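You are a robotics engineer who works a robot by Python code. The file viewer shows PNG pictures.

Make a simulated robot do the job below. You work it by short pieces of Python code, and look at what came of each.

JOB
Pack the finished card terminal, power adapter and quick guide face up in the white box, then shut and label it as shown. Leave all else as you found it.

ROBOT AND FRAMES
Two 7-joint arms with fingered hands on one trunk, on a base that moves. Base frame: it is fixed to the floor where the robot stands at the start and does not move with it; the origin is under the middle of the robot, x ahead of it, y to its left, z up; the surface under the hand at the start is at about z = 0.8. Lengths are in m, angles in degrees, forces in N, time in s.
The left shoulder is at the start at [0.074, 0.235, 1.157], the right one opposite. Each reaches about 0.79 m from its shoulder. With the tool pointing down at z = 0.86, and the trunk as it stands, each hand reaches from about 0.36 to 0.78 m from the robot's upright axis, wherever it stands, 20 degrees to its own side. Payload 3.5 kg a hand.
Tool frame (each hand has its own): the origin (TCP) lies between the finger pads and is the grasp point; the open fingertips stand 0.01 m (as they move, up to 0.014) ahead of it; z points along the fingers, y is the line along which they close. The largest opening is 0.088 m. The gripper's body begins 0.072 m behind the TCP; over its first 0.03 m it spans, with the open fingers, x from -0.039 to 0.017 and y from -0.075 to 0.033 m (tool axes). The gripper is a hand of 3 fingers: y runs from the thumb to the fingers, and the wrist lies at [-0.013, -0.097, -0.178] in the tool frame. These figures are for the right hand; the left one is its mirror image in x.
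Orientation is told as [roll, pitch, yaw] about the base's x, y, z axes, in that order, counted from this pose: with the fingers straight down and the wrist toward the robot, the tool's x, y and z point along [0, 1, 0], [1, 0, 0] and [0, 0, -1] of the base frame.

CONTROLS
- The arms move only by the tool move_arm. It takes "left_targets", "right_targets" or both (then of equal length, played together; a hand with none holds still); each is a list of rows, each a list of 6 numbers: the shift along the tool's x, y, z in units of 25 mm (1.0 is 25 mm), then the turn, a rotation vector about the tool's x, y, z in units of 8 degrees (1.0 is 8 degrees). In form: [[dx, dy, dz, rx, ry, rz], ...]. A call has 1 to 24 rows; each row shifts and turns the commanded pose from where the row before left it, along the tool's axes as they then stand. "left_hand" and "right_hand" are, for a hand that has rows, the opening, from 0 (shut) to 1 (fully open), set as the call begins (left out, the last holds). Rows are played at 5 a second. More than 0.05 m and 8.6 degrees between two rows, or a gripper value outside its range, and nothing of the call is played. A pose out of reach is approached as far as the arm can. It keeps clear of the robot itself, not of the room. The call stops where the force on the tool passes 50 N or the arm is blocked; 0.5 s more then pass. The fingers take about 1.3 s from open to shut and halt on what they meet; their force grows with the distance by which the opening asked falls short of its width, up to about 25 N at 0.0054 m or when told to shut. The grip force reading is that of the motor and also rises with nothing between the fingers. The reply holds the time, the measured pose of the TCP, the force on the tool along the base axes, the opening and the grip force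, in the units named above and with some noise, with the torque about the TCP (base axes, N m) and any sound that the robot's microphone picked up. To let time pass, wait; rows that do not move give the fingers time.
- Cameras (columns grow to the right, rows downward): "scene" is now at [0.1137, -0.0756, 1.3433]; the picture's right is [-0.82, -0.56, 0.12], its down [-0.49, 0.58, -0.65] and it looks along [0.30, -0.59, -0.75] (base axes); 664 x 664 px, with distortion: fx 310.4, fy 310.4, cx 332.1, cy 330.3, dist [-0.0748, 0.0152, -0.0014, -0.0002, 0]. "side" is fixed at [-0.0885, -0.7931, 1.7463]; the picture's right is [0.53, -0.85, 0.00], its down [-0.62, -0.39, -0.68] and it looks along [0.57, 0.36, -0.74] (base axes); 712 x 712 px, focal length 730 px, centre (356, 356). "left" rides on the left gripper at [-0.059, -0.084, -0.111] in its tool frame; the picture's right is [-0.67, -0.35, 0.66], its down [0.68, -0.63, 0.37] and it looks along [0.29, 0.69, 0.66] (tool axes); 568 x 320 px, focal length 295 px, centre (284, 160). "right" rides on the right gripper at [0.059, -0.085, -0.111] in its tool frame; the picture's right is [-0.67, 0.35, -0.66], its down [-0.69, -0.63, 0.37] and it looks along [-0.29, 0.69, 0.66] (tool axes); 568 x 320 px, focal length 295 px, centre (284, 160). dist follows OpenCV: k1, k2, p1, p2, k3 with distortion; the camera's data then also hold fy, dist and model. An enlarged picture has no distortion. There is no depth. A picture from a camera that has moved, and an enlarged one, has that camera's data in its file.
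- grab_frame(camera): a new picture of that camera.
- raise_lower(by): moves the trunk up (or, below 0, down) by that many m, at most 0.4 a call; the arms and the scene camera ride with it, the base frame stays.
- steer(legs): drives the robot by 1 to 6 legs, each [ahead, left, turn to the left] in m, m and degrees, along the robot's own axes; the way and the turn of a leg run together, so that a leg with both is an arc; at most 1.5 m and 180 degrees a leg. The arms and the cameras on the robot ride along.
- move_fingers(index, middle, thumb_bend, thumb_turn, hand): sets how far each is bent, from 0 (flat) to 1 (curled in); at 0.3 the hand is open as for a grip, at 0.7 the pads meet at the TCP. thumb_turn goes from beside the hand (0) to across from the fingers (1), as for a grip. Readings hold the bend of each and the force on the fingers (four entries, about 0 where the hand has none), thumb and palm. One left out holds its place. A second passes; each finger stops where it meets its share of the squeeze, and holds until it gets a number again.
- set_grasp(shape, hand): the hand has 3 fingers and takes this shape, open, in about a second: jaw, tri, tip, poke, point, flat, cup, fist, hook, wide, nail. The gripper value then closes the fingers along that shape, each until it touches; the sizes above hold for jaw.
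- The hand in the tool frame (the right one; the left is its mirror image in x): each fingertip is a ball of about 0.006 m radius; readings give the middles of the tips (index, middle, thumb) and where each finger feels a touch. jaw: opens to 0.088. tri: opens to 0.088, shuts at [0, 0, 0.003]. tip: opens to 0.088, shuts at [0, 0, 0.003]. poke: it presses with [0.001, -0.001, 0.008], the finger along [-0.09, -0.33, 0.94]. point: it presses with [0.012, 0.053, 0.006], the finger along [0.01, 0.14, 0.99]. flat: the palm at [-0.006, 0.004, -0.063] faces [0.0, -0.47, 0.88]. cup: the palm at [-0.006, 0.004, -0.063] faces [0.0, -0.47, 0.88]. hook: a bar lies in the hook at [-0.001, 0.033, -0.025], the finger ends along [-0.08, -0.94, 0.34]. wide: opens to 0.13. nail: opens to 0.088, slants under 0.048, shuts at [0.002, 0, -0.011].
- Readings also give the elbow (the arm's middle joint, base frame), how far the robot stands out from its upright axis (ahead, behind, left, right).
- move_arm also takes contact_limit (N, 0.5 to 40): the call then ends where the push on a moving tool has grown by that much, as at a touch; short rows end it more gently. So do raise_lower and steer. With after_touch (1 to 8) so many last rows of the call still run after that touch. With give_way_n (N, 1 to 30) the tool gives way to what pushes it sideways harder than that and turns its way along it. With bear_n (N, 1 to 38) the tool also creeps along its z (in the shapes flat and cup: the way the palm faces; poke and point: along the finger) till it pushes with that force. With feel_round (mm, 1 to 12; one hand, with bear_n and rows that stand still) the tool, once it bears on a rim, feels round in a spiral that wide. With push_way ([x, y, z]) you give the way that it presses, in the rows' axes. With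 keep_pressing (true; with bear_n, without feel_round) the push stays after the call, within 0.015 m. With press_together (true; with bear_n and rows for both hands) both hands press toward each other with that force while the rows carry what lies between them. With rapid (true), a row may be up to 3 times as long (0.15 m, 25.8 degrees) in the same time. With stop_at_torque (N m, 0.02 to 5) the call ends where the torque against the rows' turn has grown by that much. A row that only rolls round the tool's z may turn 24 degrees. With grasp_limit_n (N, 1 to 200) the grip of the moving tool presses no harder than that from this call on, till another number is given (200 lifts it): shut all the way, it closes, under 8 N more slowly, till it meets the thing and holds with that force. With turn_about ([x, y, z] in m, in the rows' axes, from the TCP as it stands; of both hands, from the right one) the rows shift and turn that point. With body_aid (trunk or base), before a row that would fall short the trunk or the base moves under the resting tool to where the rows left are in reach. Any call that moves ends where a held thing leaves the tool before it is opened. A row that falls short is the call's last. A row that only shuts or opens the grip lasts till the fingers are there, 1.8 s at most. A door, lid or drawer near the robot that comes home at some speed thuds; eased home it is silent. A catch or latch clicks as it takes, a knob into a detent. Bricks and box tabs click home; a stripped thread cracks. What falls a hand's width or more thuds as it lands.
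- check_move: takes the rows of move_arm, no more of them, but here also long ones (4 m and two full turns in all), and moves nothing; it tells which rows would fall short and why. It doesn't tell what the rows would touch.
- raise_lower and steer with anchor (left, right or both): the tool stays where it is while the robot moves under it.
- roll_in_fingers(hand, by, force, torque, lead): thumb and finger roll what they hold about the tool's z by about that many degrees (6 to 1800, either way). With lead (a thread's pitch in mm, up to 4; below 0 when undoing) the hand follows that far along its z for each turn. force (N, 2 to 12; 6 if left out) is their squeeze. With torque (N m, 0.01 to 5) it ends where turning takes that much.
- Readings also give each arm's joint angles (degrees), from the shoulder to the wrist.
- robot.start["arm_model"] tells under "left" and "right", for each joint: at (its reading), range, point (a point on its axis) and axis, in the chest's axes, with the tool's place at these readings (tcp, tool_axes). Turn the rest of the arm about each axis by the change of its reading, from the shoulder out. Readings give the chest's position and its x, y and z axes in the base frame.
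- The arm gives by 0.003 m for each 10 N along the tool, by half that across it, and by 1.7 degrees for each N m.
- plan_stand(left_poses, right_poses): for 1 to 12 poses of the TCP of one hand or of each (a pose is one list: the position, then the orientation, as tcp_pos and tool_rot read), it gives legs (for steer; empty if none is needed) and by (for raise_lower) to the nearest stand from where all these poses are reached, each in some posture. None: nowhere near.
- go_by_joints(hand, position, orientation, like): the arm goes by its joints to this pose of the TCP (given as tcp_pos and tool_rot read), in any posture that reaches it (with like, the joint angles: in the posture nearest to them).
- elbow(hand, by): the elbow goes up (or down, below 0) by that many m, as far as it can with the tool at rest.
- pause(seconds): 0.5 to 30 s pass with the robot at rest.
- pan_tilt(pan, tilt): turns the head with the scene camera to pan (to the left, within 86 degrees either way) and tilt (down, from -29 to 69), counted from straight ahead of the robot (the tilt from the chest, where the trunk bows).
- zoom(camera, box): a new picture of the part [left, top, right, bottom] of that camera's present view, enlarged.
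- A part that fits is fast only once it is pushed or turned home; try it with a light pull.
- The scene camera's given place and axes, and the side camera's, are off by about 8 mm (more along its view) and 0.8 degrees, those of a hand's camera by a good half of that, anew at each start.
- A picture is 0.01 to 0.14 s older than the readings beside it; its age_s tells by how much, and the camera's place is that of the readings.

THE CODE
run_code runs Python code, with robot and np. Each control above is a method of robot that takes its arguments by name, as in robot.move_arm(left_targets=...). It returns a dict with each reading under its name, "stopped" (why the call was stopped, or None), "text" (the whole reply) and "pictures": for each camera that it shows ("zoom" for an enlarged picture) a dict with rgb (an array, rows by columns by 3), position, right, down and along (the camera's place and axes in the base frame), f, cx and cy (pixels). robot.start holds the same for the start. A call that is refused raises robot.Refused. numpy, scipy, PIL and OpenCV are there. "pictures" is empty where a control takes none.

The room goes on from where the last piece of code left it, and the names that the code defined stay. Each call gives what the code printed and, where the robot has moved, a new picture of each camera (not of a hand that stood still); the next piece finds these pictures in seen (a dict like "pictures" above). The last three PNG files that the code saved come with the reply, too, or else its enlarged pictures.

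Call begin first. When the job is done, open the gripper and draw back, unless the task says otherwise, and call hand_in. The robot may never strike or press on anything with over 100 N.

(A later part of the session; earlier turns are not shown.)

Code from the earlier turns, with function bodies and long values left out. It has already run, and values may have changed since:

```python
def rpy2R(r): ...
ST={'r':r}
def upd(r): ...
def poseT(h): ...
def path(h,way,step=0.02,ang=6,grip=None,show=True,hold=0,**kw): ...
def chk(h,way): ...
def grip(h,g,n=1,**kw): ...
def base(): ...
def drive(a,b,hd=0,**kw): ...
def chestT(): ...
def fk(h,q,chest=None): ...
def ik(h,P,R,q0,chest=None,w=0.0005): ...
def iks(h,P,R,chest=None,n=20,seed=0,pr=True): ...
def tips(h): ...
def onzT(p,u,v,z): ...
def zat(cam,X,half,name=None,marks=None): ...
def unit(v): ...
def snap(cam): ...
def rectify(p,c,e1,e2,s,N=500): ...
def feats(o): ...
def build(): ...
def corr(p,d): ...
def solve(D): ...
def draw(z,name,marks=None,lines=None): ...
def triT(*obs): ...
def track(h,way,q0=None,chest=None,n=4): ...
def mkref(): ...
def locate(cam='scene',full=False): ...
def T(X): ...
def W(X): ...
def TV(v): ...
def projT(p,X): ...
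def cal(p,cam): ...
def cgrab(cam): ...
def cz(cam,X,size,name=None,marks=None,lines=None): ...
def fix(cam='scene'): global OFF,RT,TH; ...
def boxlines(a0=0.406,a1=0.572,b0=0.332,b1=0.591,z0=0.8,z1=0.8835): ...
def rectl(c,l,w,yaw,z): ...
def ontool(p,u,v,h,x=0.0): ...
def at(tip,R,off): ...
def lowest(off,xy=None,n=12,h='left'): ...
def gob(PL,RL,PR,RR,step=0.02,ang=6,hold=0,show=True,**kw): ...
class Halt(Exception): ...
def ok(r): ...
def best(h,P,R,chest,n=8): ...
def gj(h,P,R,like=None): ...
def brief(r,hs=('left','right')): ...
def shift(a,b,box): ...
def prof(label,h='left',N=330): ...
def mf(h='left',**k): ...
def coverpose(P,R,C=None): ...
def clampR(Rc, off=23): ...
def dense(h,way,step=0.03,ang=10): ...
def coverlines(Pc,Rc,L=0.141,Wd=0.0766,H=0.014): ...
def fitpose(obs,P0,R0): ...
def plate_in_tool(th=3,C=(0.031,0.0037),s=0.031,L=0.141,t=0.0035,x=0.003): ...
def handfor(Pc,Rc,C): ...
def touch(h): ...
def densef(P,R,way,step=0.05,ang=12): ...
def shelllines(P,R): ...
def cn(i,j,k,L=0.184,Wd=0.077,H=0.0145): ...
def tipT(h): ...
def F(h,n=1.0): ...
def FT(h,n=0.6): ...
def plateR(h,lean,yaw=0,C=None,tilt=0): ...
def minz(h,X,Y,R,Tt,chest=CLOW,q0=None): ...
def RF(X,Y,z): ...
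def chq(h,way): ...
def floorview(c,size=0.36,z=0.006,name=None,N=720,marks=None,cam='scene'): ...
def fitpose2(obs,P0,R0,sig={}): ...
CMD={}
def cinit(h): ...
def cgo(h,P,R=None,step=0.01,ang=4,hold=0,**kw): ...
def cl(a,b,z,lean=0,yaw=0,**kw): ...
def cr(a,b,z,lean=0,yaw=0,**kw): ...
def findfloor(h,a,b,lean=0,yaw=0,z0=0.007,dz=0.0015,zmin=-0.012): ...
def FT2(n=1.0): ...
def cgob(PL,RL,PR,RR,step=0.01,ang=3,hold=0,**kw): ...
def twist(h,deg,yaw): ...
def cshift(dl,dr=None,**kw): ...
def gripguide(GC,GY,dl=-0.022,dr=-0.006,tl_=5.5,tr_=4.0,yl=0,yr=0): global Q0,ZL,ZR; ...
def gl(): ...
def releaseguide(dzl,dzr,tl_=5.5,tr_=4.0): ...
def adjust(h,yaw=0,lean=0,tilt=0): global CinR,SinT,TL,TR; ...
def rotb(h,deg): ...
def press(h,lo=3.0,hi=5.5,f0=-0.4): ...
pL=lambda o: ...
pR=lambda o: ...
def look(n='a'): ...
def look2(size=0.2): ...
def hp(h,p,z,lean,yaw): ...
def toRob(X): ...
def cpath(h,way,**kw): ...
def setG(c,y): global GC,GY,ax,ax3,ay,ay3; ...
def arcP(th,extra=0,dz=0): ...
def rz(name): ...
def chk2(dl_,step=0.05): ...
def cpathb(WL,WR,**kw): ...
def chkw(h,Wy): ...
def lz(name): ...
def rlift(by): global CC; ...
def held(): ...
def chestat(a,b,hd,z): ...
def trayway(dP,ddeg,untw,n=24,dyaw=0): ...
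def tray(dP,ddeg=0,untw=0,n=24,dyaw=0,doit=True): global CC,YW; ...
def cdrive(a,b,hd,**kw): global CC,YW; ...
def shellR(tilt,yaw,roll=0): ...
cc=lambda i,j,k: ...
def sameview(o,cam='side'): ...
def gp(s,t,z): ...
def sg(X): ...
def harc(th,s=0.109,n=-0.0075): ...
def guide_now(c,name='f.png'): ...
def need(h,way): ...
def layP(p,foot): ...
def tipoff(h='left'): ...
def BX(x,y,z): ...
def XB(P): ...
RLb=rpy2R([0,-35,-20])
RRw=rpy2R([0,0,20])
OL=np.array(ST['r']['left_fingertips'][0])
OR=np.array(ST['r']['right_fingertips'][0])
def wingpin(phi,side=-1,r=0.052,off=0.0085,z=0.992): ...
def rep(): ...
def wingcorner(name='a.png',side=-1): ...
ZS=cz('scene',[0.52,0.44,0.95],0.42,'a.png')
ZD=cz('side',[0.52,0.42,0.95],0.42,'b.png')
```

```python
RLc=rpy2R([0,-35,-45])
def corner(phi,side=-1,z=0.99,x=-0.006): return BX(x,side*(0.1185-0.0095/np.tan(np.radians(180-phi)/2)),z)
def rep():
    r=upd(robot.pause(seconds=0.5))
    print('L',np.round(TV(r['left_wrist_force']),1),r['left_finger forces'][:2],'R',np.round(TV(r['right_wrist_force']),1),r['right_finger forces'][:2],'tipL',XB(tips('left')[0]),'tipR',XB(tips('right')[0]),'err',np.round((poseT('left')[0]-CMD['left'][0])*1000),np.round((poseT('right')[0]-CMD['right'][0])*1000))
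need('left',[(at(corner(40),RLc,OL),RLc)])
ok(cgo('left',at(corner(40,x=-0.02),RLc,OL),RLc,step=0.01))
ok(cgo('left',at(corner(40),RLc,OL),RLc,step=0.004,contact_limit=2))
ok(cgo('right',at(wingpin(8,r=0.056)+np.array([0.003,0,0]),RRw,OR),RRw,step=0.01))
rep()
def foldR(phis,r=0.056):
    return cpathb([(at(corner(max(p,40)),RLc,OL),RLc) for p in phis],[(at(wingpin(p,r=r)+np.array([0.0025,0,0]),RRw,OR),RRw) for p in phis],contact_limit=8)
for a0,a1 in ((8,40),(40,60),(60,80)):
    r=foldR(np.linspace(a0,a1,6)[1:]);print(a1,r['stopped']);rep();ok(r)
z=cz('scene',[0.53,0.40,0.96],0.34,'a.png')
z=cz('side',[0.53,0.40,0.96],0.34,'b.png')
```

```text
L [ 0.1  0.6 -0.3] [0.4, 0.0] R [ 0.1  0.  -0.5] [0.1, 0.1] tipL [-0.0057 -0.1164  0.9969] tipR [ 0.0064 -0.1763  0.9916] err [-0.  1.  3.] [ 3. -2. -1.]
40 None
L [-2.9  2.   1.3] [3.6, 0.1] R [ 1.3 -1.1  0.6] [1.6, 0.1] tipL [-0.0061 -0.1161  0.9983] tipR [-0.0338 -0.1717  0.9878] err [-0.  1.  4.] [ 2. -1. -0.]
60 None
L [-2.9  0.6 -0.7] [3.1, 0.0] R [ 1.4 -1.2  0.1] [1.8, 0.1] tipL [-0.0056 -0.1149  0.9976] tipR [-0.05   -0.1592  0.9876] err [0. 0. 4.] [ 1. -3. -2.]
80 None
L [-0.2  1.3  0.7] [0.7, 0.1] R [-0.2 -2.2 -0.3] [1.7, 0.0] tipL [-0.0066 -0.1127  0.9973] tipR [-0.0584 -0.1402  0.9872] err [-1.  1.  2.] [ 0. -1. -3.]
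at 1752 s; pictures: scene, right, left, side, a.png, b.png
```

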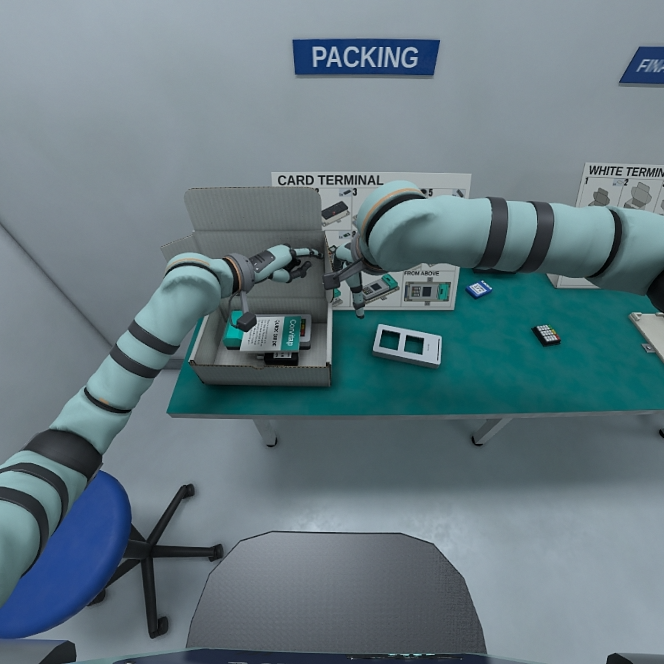

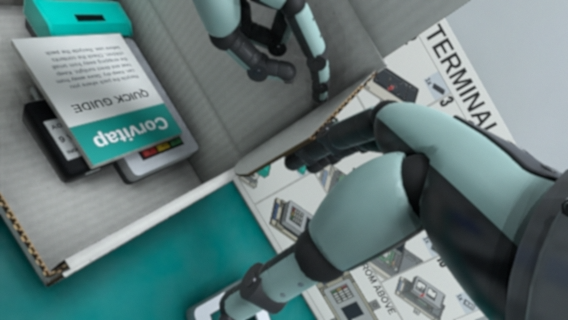

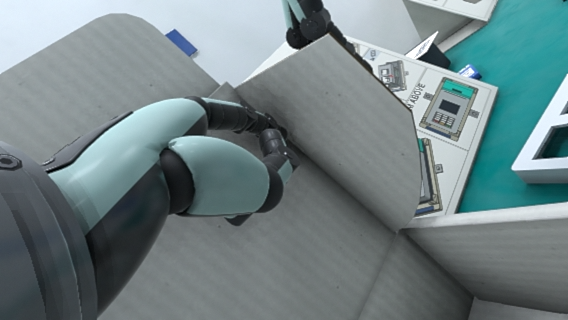

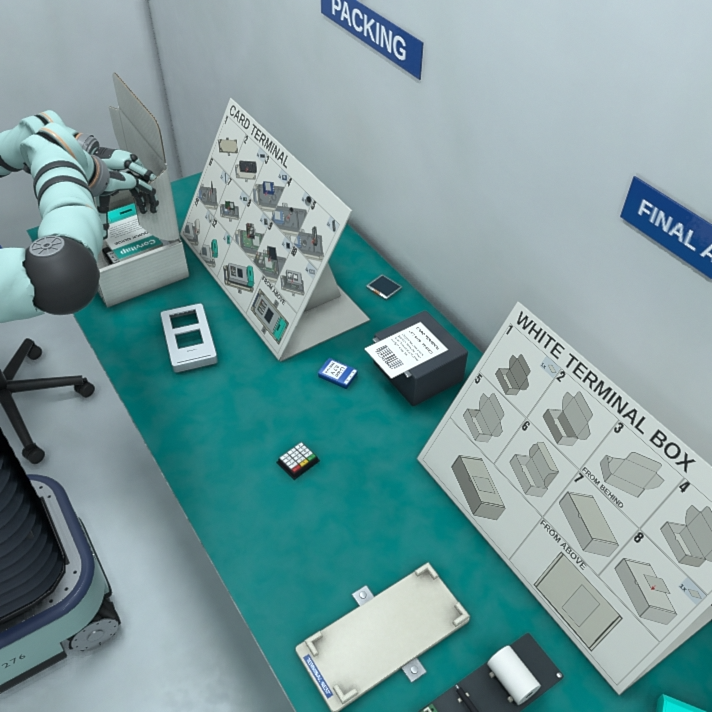

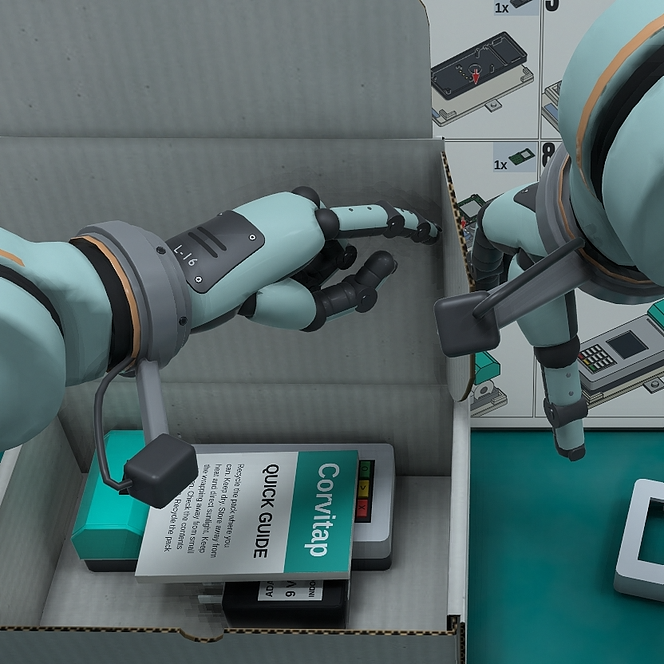

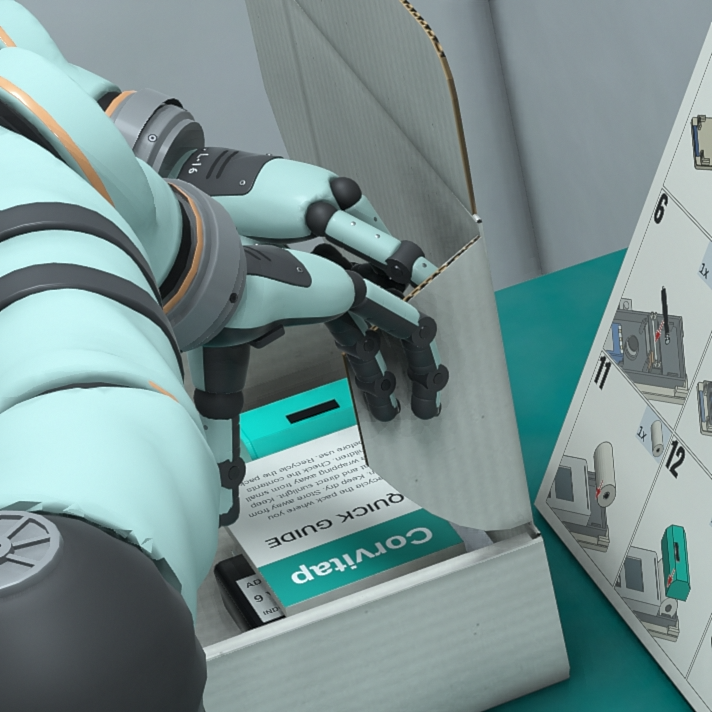

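```python
def foldR(phis,r=0.053):
    return cpathb([(at(corner(max(p,40)),RLc,OL),RLc) for p in phis],[(at(wingpin(p,r=r)+np.array([0.0025,0,0]),RRw,OR),RRw) for p in phis],contact_limit=8)
for a0,a1 in ((80,95),(95,110)):
    r=foldR(np.linspace(a0,a1,5)[1:]);print(a1,r['stopped']);rep();ok(r)
ZS=cz('scene',[0.53,0.38,0.97],0.26,'a.png')
ZD=cz('side',[0.53,0.38,0.97],0.26,'b.png')
```

```text
95 None
L [-0.6  0.9  0.6] [0.4, 0.0] R [-0.3 -0.7  0.7] [1.1, 0.0] tipL [-0.0062 -0.1089  0.9957] tipR [-0.0618 -0.1278  0.9882] err [0. 1. 1.] [-0. -1. -2.]
110 None
L [ 1.1 -0.5 -0.4] [0.0, 0.0] R [-0.5 -1.7  1. ] [1.5, 0.0] tipL [-0.0074 -0.108   0.9965] tipR [-0.062  -0.1144  0.9896] err [-1. -1.  2.] [ 0. -3. -0.]
at 1759 s; pictures: scene, right, left, side, a.png, b.png
```

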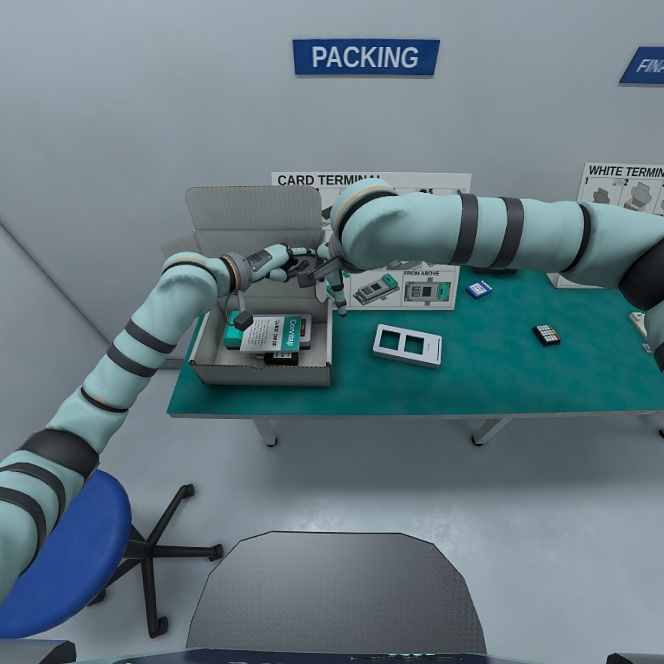

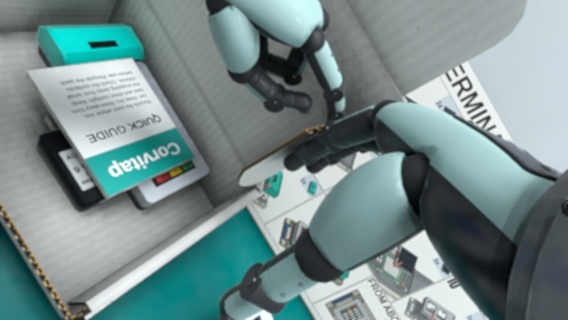

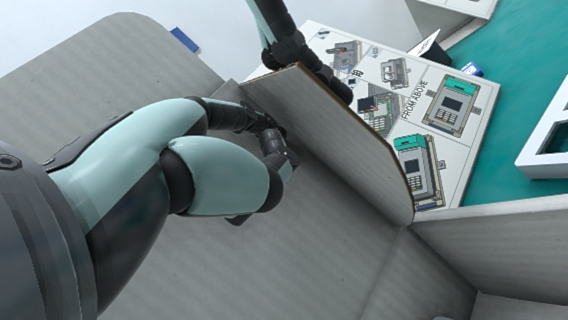

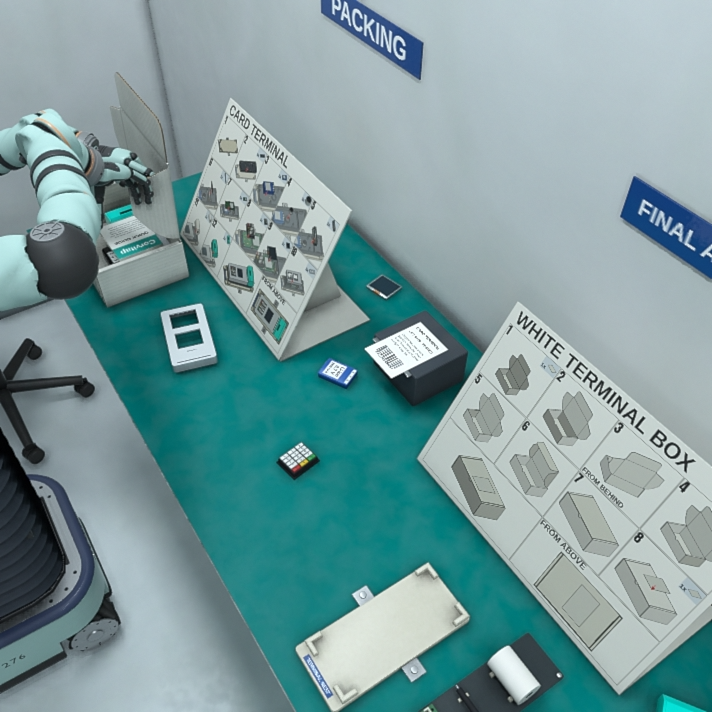

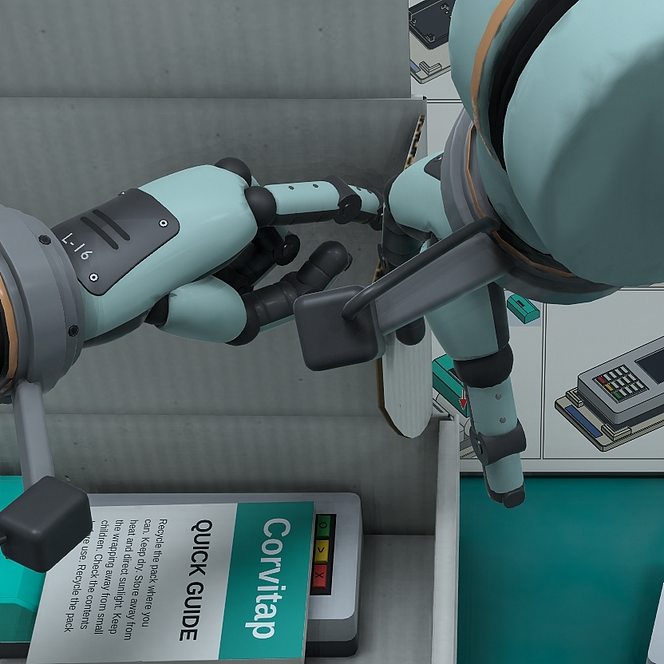

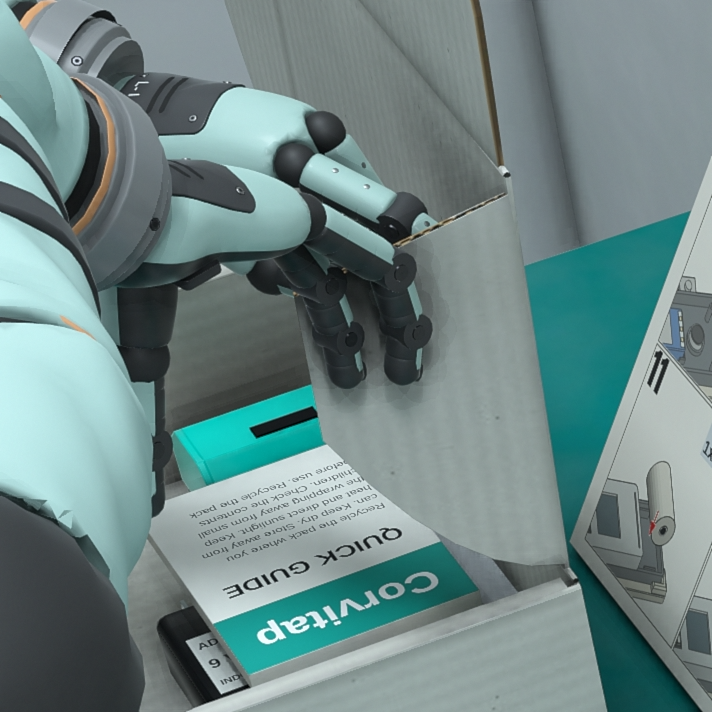

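```python
def wang(zs,u,v,side=-1,z=0.952,x0=0.002):
    p=XB(onzT(zs,u,v,z));return p,np.degrees(np.arctan2(x0-p[0],side*p[1]-0.1185))
print(wang(ZS,381,402),XB(triT((ZS,381,402),(ZD,322,440))[0]))
r=foldR(np.linspace(110,45,9)[1:]);rep()
ok(cgo('right',CMD['right'][0]+np.array([0,-0.05,0.0]),RRw,step=0.01))
ZS=cz('scene',[0.53,0.38,0.97],0.26,'a.png')
ZD=cz('side',[0.53,0.38,0.97],0.26,'b.png')
```

```text
(array([-0.0605, -0.1011,  0.952 ]), np.float64(105.58934729381541)) [-0.0666 -0.1018  0.9571]
L [-0.   2.4 -0.9] [2.3, 0.0] R [-0.3  0.6 -0.2] [0.0, 0.0] tipL [-0.0083 -0.1153  0.9956] tipR [-0.0297 -0.1618  0.99  ] err [-2.  1.  2.] [ 1. -0. -1.]
at 1766 s; pictures: scene, right, left, side, a.png, b.png
```

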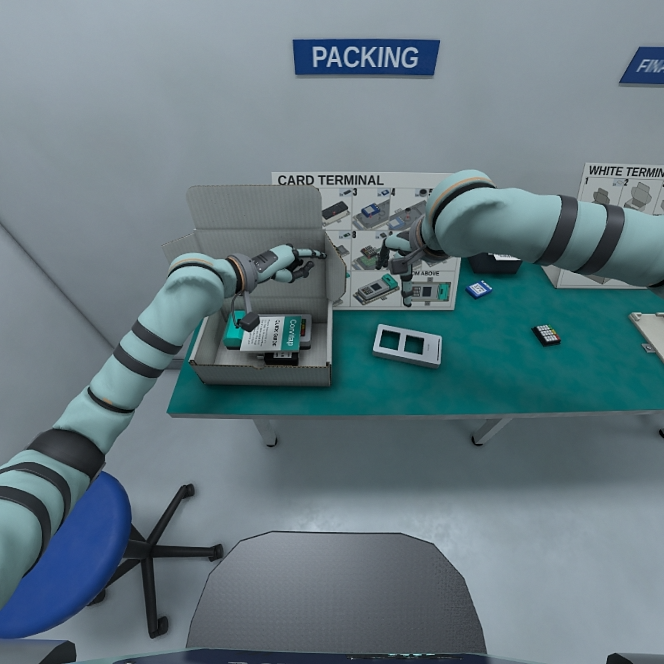

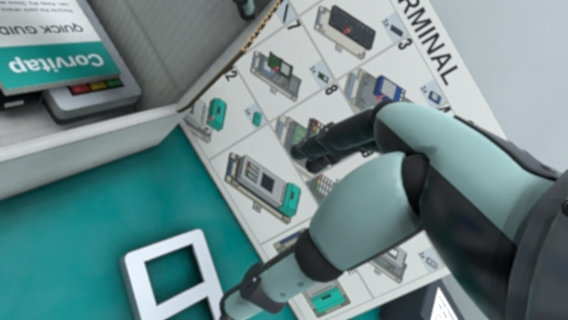

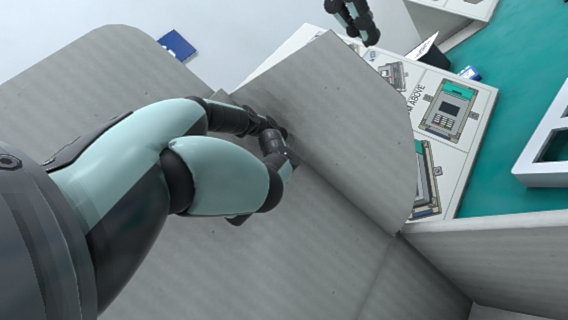

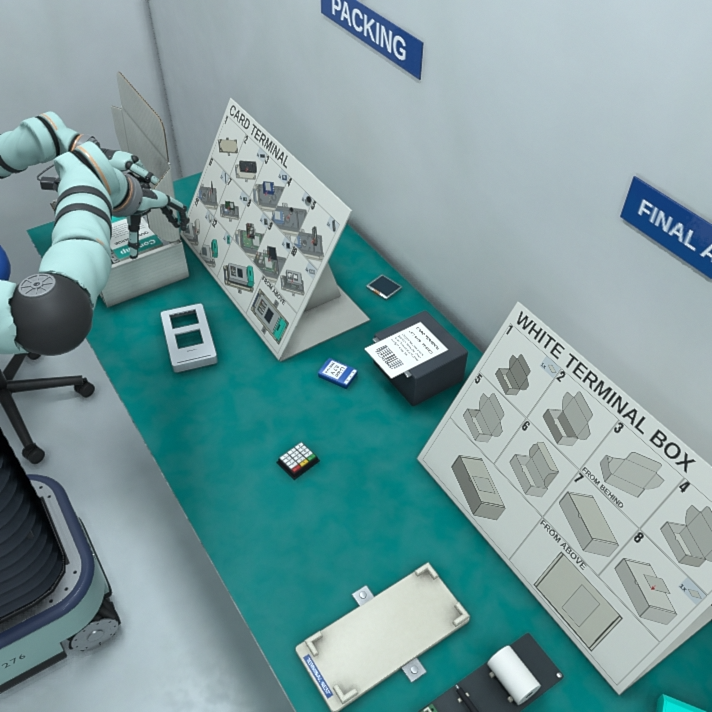

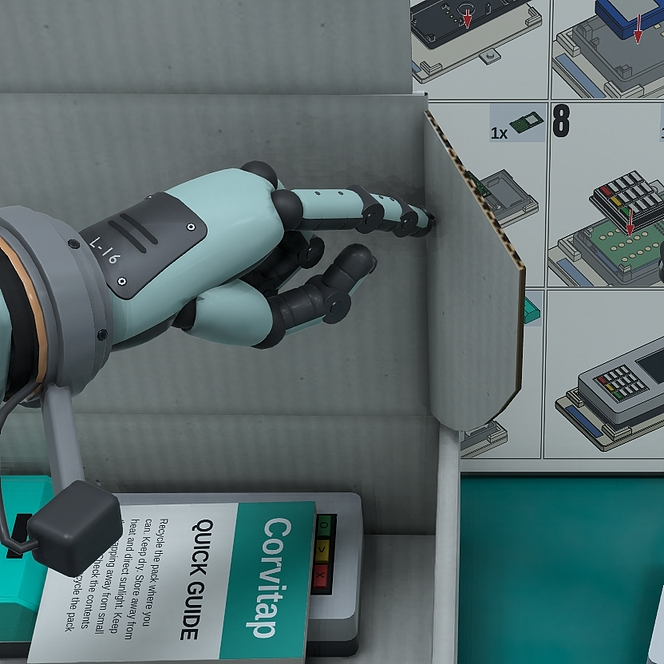

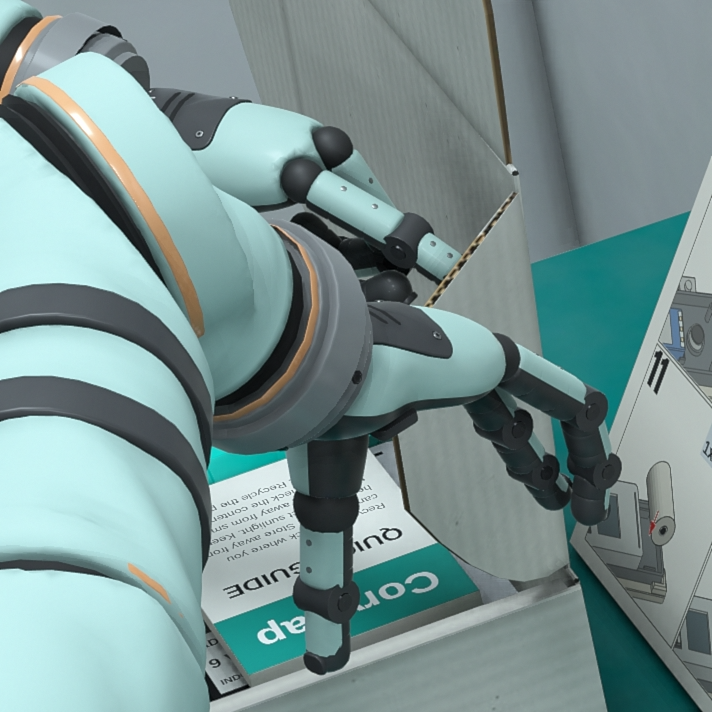

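```python
print(wang(ZS,520,387))
ok(cgo('left',at(corner(130,x=-0.012),RLc,OL),RLc,step=0.005))
rep()
ZS=cz('scene',[0.53,0.38,0.97],0.26,'a.png')
```

```text
(array([-0.0516, -0.1557,  0.952 ]), np.float64(55.198678868464754))
L [-0.3 -0.   0.3] [0.0, 0.0] R [-1.  -0.6 -0.4] [0.1, 0.0] tipL [-0.0106 -0.0996  0.9963] tipR [-0.0297 -0.2152  0.9907] err [-0. -0.  2.] [ 1. -4. -0.]
at 1768 s; pictures: scene, left, side, a.png
```

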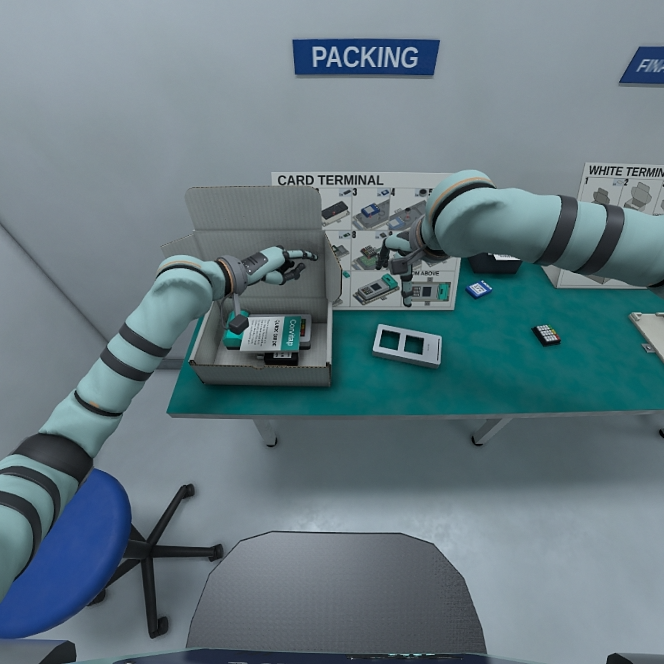

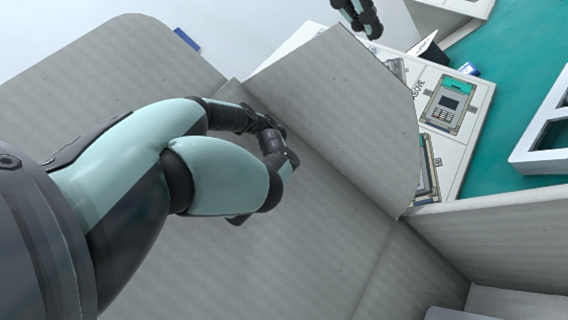

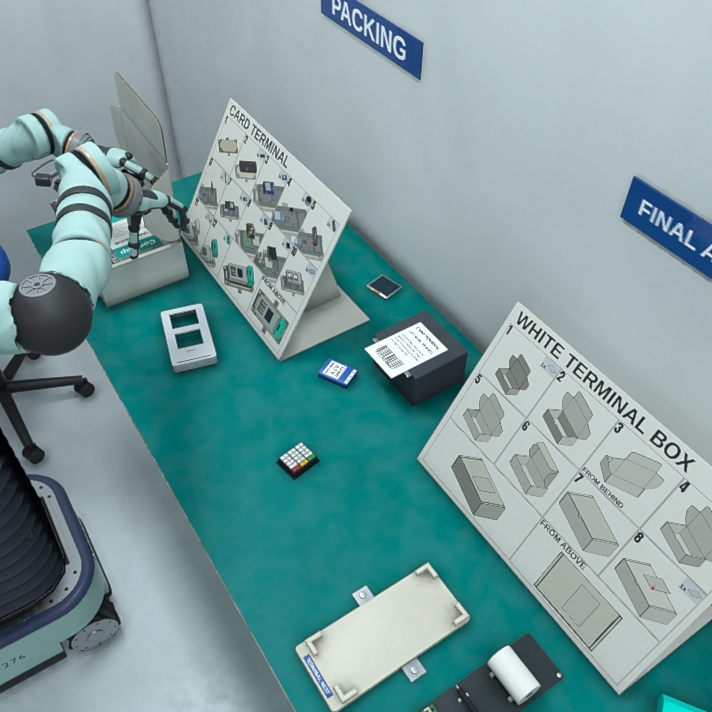

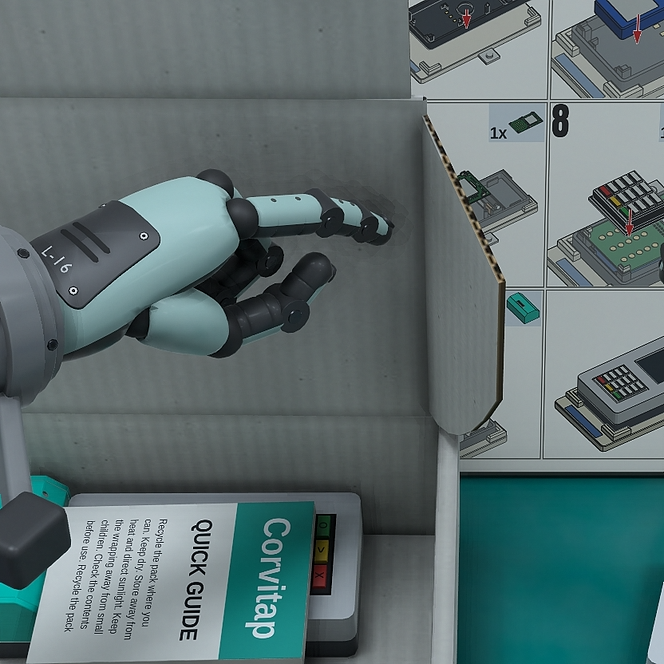

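```python
print(wang(ZS,499,400))
ok(cgo('left',at(BX(-0.06,0.05,1.03),RLb,OL),RLb,step=0.012))
ok(cgo('right',at(wingpin(55,r=0.05),RRw,OR),RRw,step=0.01))
def pinR(phis,r=0.05): return cpath('right',[(at(wingpin(p,r=r)+np.array([0.0025,0,0]),RRw,OR),RRw) for p in phis],contact_limit=5)
ok(pinR(np.linspace(55,110,10)[1:]));rep()
ok(pinR(np.linspace(110,126,5)[1:]));rep()
ZS=cz('scene',[0.53,0.38,0.97],0.26,'a.png')
ZD=cz('side',[0.53,0.38,0.97],0.26,'b.png')
```

```text
(array([-0.0589, -0.1478,  0.952 ]), np.float64(64.33054507081648))
L [-0.  -0.1 -0.7] [0.1, 0.0] R [-0.3 -2.   0.2] [1.8, 0.0] tipL [-0.0587  0.0504  1.0375] tipR [-0.0463 -0.1105  0.9908] err [-1.  1.  3.] [ 1. -2. -1.]
L [-0.8 -0.2  0. ] [0.0, 0.1] R [-1.9 -2.3 -0.1] [1.8, 0.1] tipL [-0.0587  0.0504  1.0375] tipR [-0.0425 -0.0962  0.9908] err [-1.  1.  3.] [ 1. -1. -1.]
at 1777 s; pictures: scene, right, left, side, a.png, b.png
```

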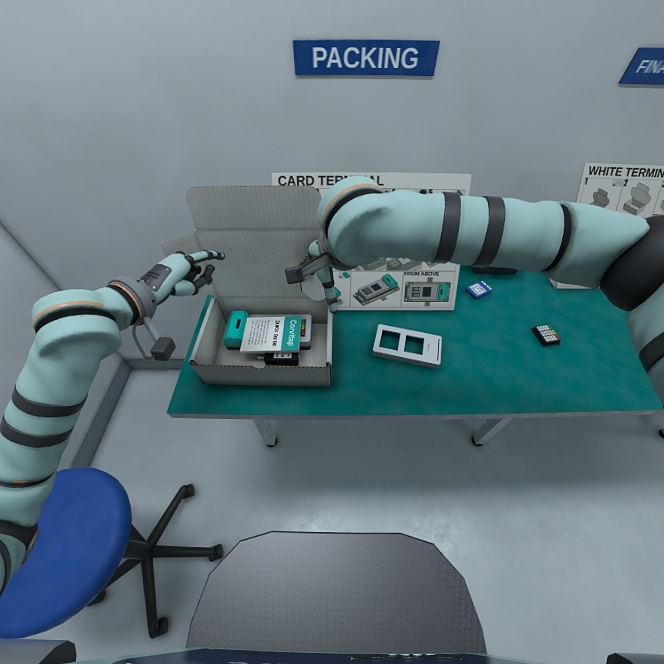

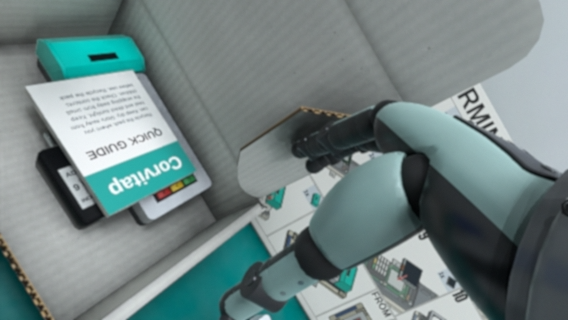

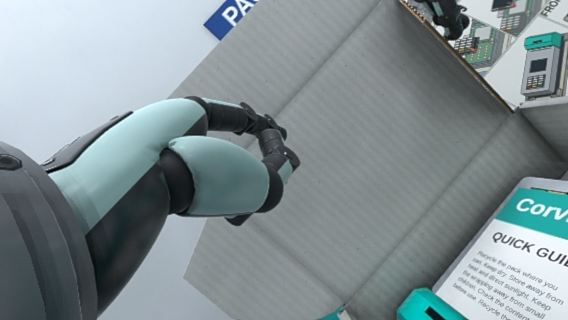

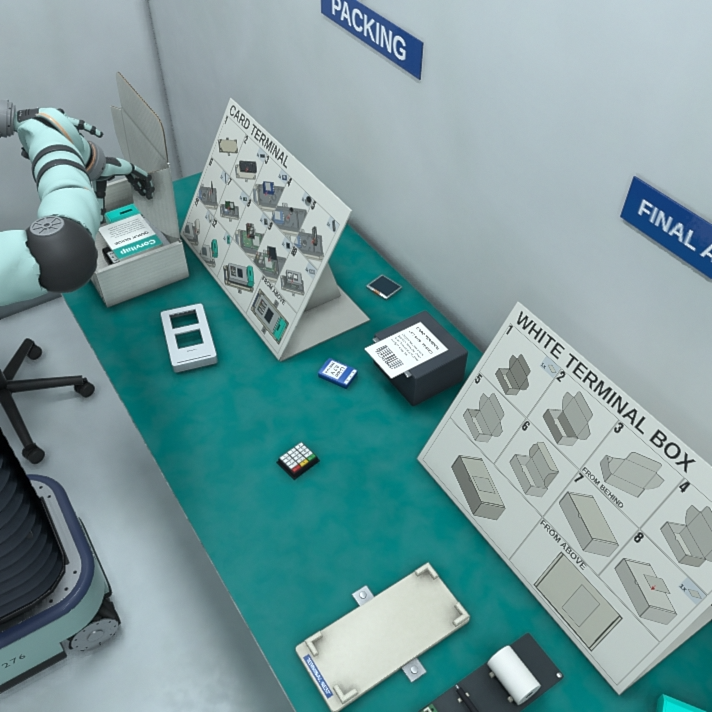

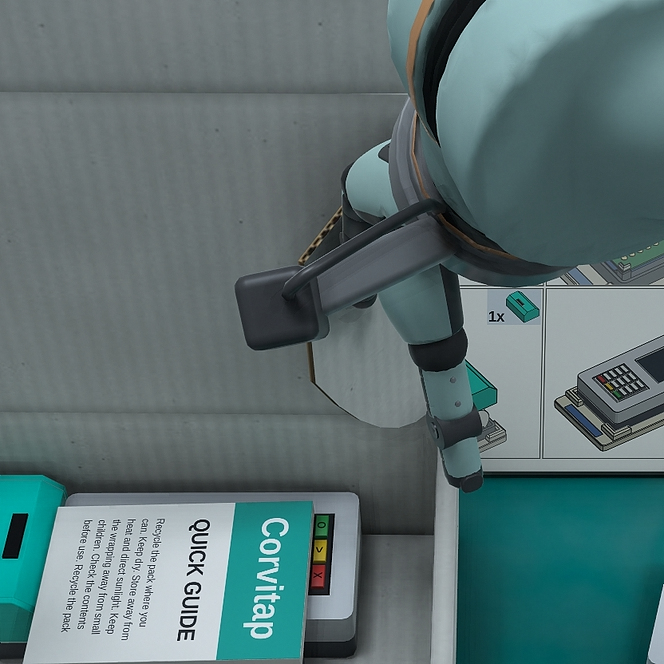

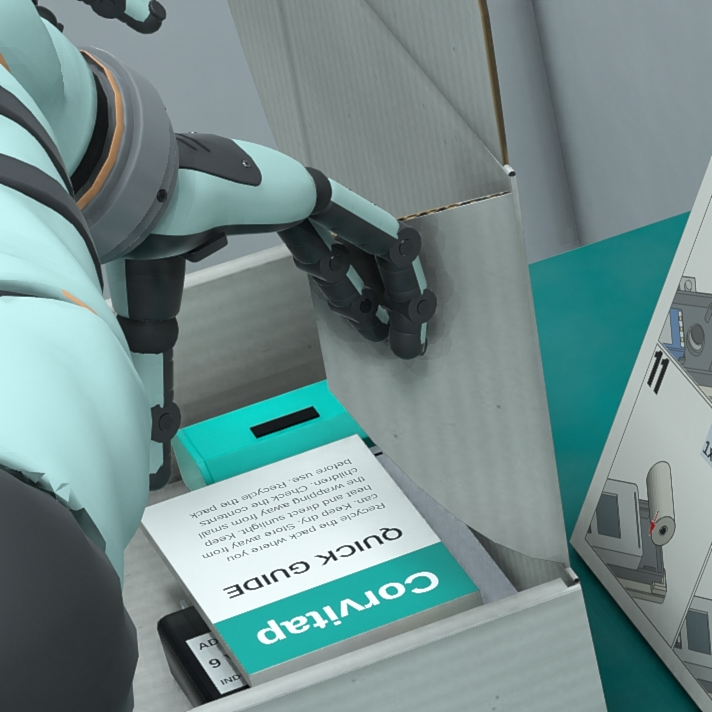

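```python
print(wang(ZS,312,383))
ok(pinR(np.linspace(126,50,12)[1:]));rep()
ok(cgo('right',CMD['right'][0]+np.array([0,-0.05,0.0]),RRw,step=0.01))
ZS=cz('scene',[0.53,0.38,0.97],0.26,'a.png')
```

```text
(array([-0.0507, -0.0736,  0.952 ]), np.float64(130.45617885834142))
L [ 0.  -0.5 -0.7] [0.0, 0.0] R [ 0.9  0.9 -0.8] [0.0, 0.1] tipL [-0.0586  0.0506  1.0375] tipR [-0.0286 -0.1576  0.9918] err [-1.  1.  3.] [ 1. -1. -0.]
at 1782 s; pictures: scene, right, side, a.png
```

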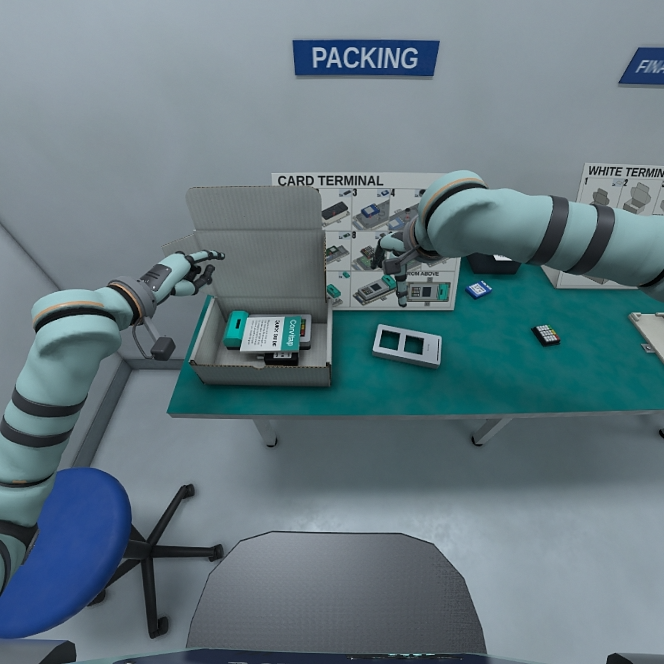

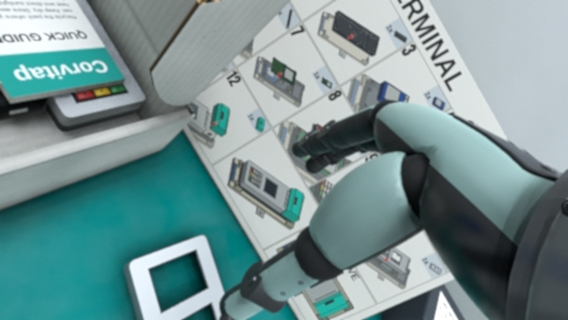

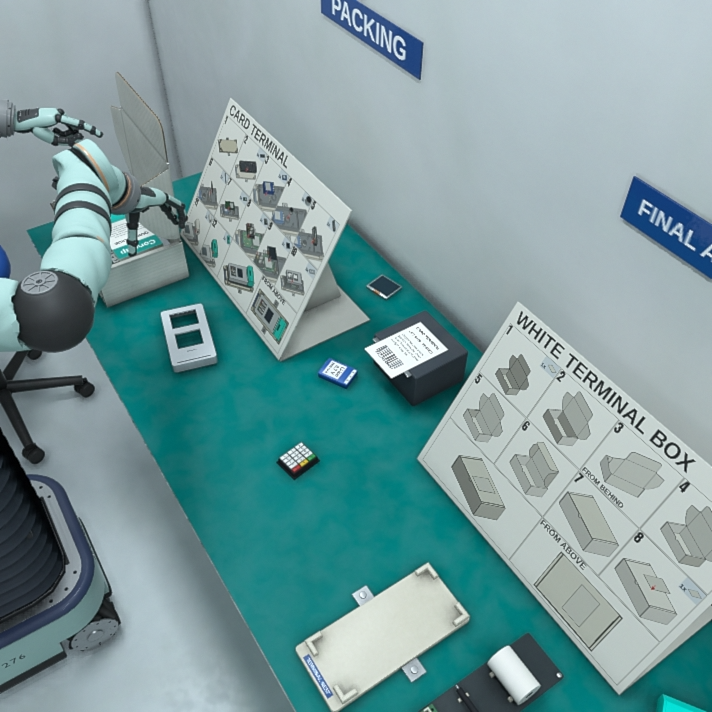

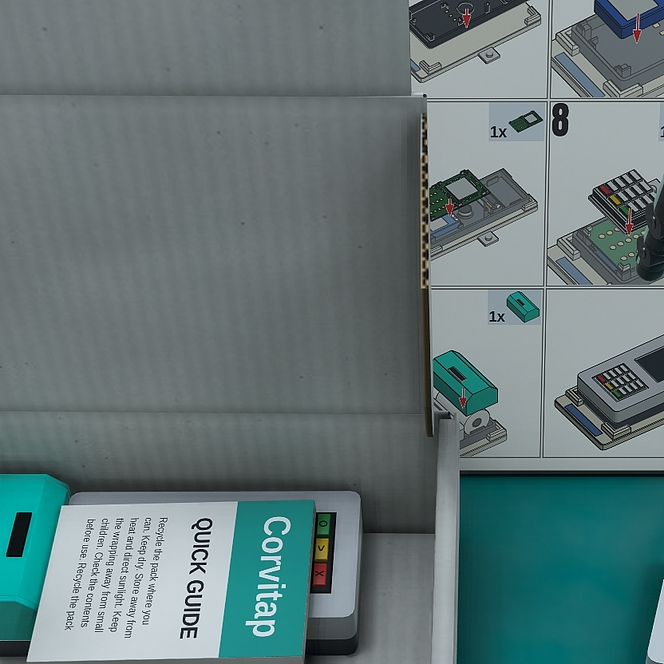

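```python
print(wang(ZS,428,405))
ok(cgo('right',at(BX(-0.13,-0.2,1.04),RRw,OR),RRw,step=0.02))
upd(robot.set_grasp(shape='point',hand='right'))
RLw=rpy2R([0,0,-20]);RRc=rpy2R([0,-35,45])
ok(cgo('left',at(BX(-0.06,0.14,1.08),RLw,OL),RLw,step=0.02,ang=6))
upd(robot.set_grasp(shape='jaw',hand='left'))
OL=np.array(ST['r']['left_fingertips'][0]);OR=np.array(ST['r']['right_fingertips'][0]);print(OL,OR)
wl=[(at(BX(0.028,0.175,1.07),RLw,OL),RLw)]
wr=[(at(BX(-0.13,-0.05,1.03),RRc,OR),RRc),(at(BX(-0.06,0.06,1.0),RRc,OR),RRc),(at(corner(60,side=1,x=-0.015),RRc,OR),RRc)]
need('left',wl);need('right',wr)
track('right',dense('right',wr,0.08,20))
ok(path('left',wl,step=0.015));ok(path('right',wr,step=0.015))
cinit('left');cinit('right')
ok(cgo('left',at(BX(0.028,0.172,0.99),RLw,OL),RLw,step=0.008,contact_limit=3))
rep()
ZS=cz('scene',[0.53,0.56,0.97],0.34,'a.png')
```

```text
(array([-0.0628, -0.1198,  0.952 ]), np.float64(88.8803370044681))
[-0.0052  0.0506  0.0014] [ 0.011   0.0531 -0.0008]
[0.407 0.285 1.026] [ 85  57 -69 131  69 -81  96] err 0.000 margin 13 elbow [ 0.2787 -0.0793  1.1852]
[0.414 0.33  1.012] [ 78  51 -70 130  47 -71  93] err 0.000 margin 14 elbow [ 0.2855 -0.0658  1.1413]
[0.421 0.375 0.999] [ 72  46 -72 125  23 -58  91] err 0.000 margin 19 elbow [ 0.287  -0.0487  1.0997]
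[0.456 0.43  0.984] [ 78  35 -76 110  20 -54  93] err 0.000 margin 34 elbow [0.3107 0.0084 1.1027]
[0.491 0.485 0.969] [ 81  24 -79  93  18 -47  92] err 0.000 margin 47 elbow [0.3209 0.0684 1.1011]
[0.536 0.538 0.959] [ 86  12 -80  70  17 -35  89] err 0.000 margin 35 elbow [0.319  0.1368 1.1056]
t=1790.1 stopped=None
 l T[0.5577 0.6591 1.0709] rpyT[  0.1   0.1 -20.1] F_T[0.2 0.1 0.6] gap 0.0819 gf 0.1 ff [0.0, 0.1, 0.1, 0.1, 0.0, 0.1] J[  58   58  -13   85   99 -105   35]
t=1795.5 stopped=None
 r T[0.5371 0.5367 0.9592] rpyT[ -0.1 -34.9  44.7] F_T[-0.1 -0.9  0.3] gap 0.0003 gf 0.1 ff [0.0, 0.0, 0.1, 0.0, 0.1, 0.1] J[ 82  11 -75  71  19 -37  82]
L [-0.3  0.2  0.9] [0.1, 0.0] R [ 0.7  1.1 -0.1] [0.0, 0.0] tipL [0.0285 0.1735 0.9907] tipR [-0.0134  0.1115  0.9901] err [2. 1. 1.] [ 0.  0. -0.]
at 1800 s; pictures: scene, right, left, side, a.png
```

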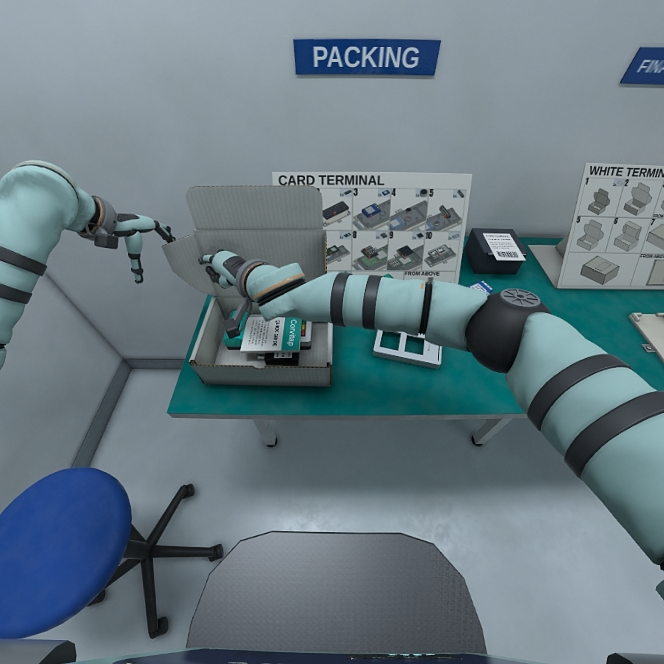

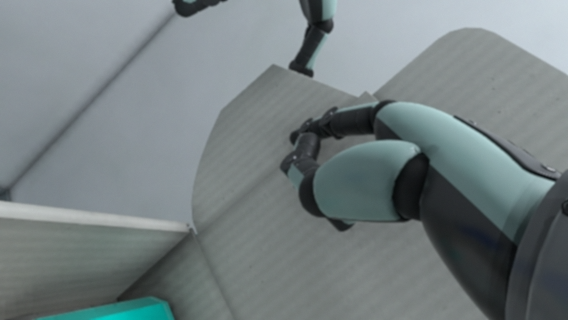

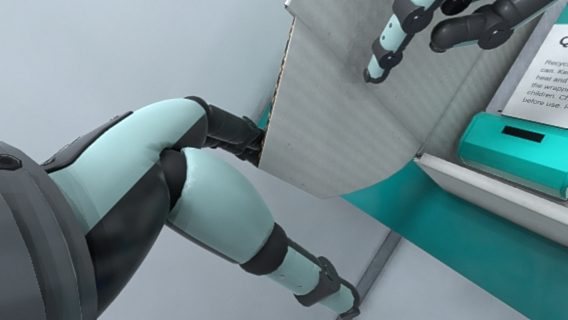

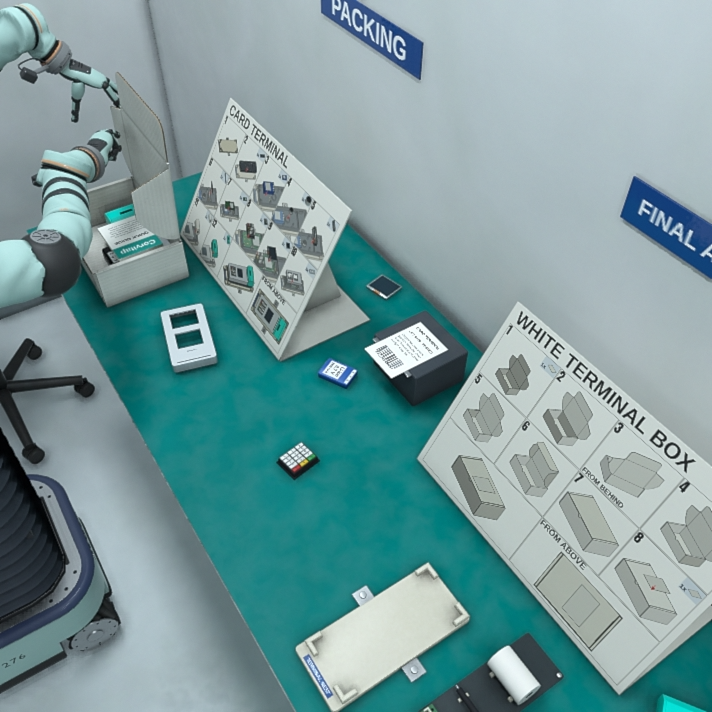

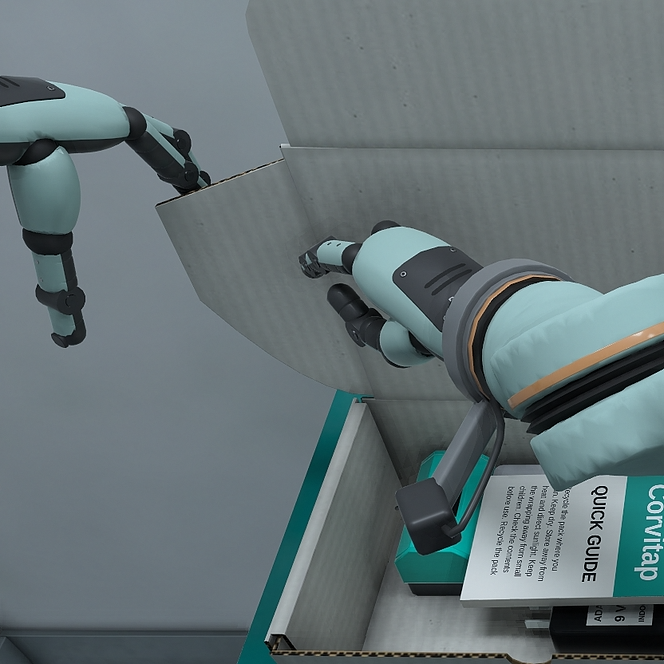

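```python
def cornerL(p): return corner(max(p,70),side=1,x=-0.004)
ok(cgo('right',at(cornerL(0),RRc,OR),RRc,step=0.004,contact_limit=2))
def pinLp(p,r=0.052): return at(wingpin(p,side=1,r=r,z=0.995)+np.array([0.004,0,0]),RLw,OL)
ok(cgo('left',pinLp(0),RLw,step=0.004,contact_limit=4));rep()
def foldL(phis): return cpathb([(pinLp(p),RLw) for p in phis],[(at(cornerL(p),RRc,OR),RRc) for p in phis],contact_limit=8)
for a0,a1 in ((0,25),(25,50),(50,80)):
    r=foldL(np.linspace(a0,a1,6)[1:]);print(a1,r['stopped']);rep();ok(r)
ZS=cz('scene',[0.53,0.56,0.97],0.34,'a.png')
```

```text
L [-0.2  0.   0.5] [1.3, 0.1] R [-1.7 -0.   0.4] [1.6, 0.1] tipL [0.0115 0.1733 0.9955] tipR [-0.0039  0.1138  0.9892] err [2. 2. 1.] [1. 1. 1.]
25 None
L [ 2.6 -0.1  0.3] [2.2, 0.1] R [-3.5 -2.9 -0.3] [3.9, 0.0] tipL [-0.0226  0.1755  0.9937] tipR [-0.0048  0.1136  0.9897] err [-1.  2.  1.] [0. 2. 1.]
50 None
L [2.2 2.2 1. ] [2.5, 0.0] R [-2.5 -5.7 -0.4] [6.0, 0.0] tipL [-0.0396  0.1645  0.9935] tipR [-0.0035  0.1139  0.9901] err [0. 1. 1.] [0. 1. 1.]
80 None
L [0.  0.4 0.3] [2.0, 0.0] R [-1.  -3.2  1.4] [3.6, 0.0] tipL [-0.0573  0.1435  0.9919] tipR [-0.0021  0.1124  0.9908] err [-1.  3. -0.] [1. 1. 1.]
at 1812 s; pictures: scene, right, left, side, a.png
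```

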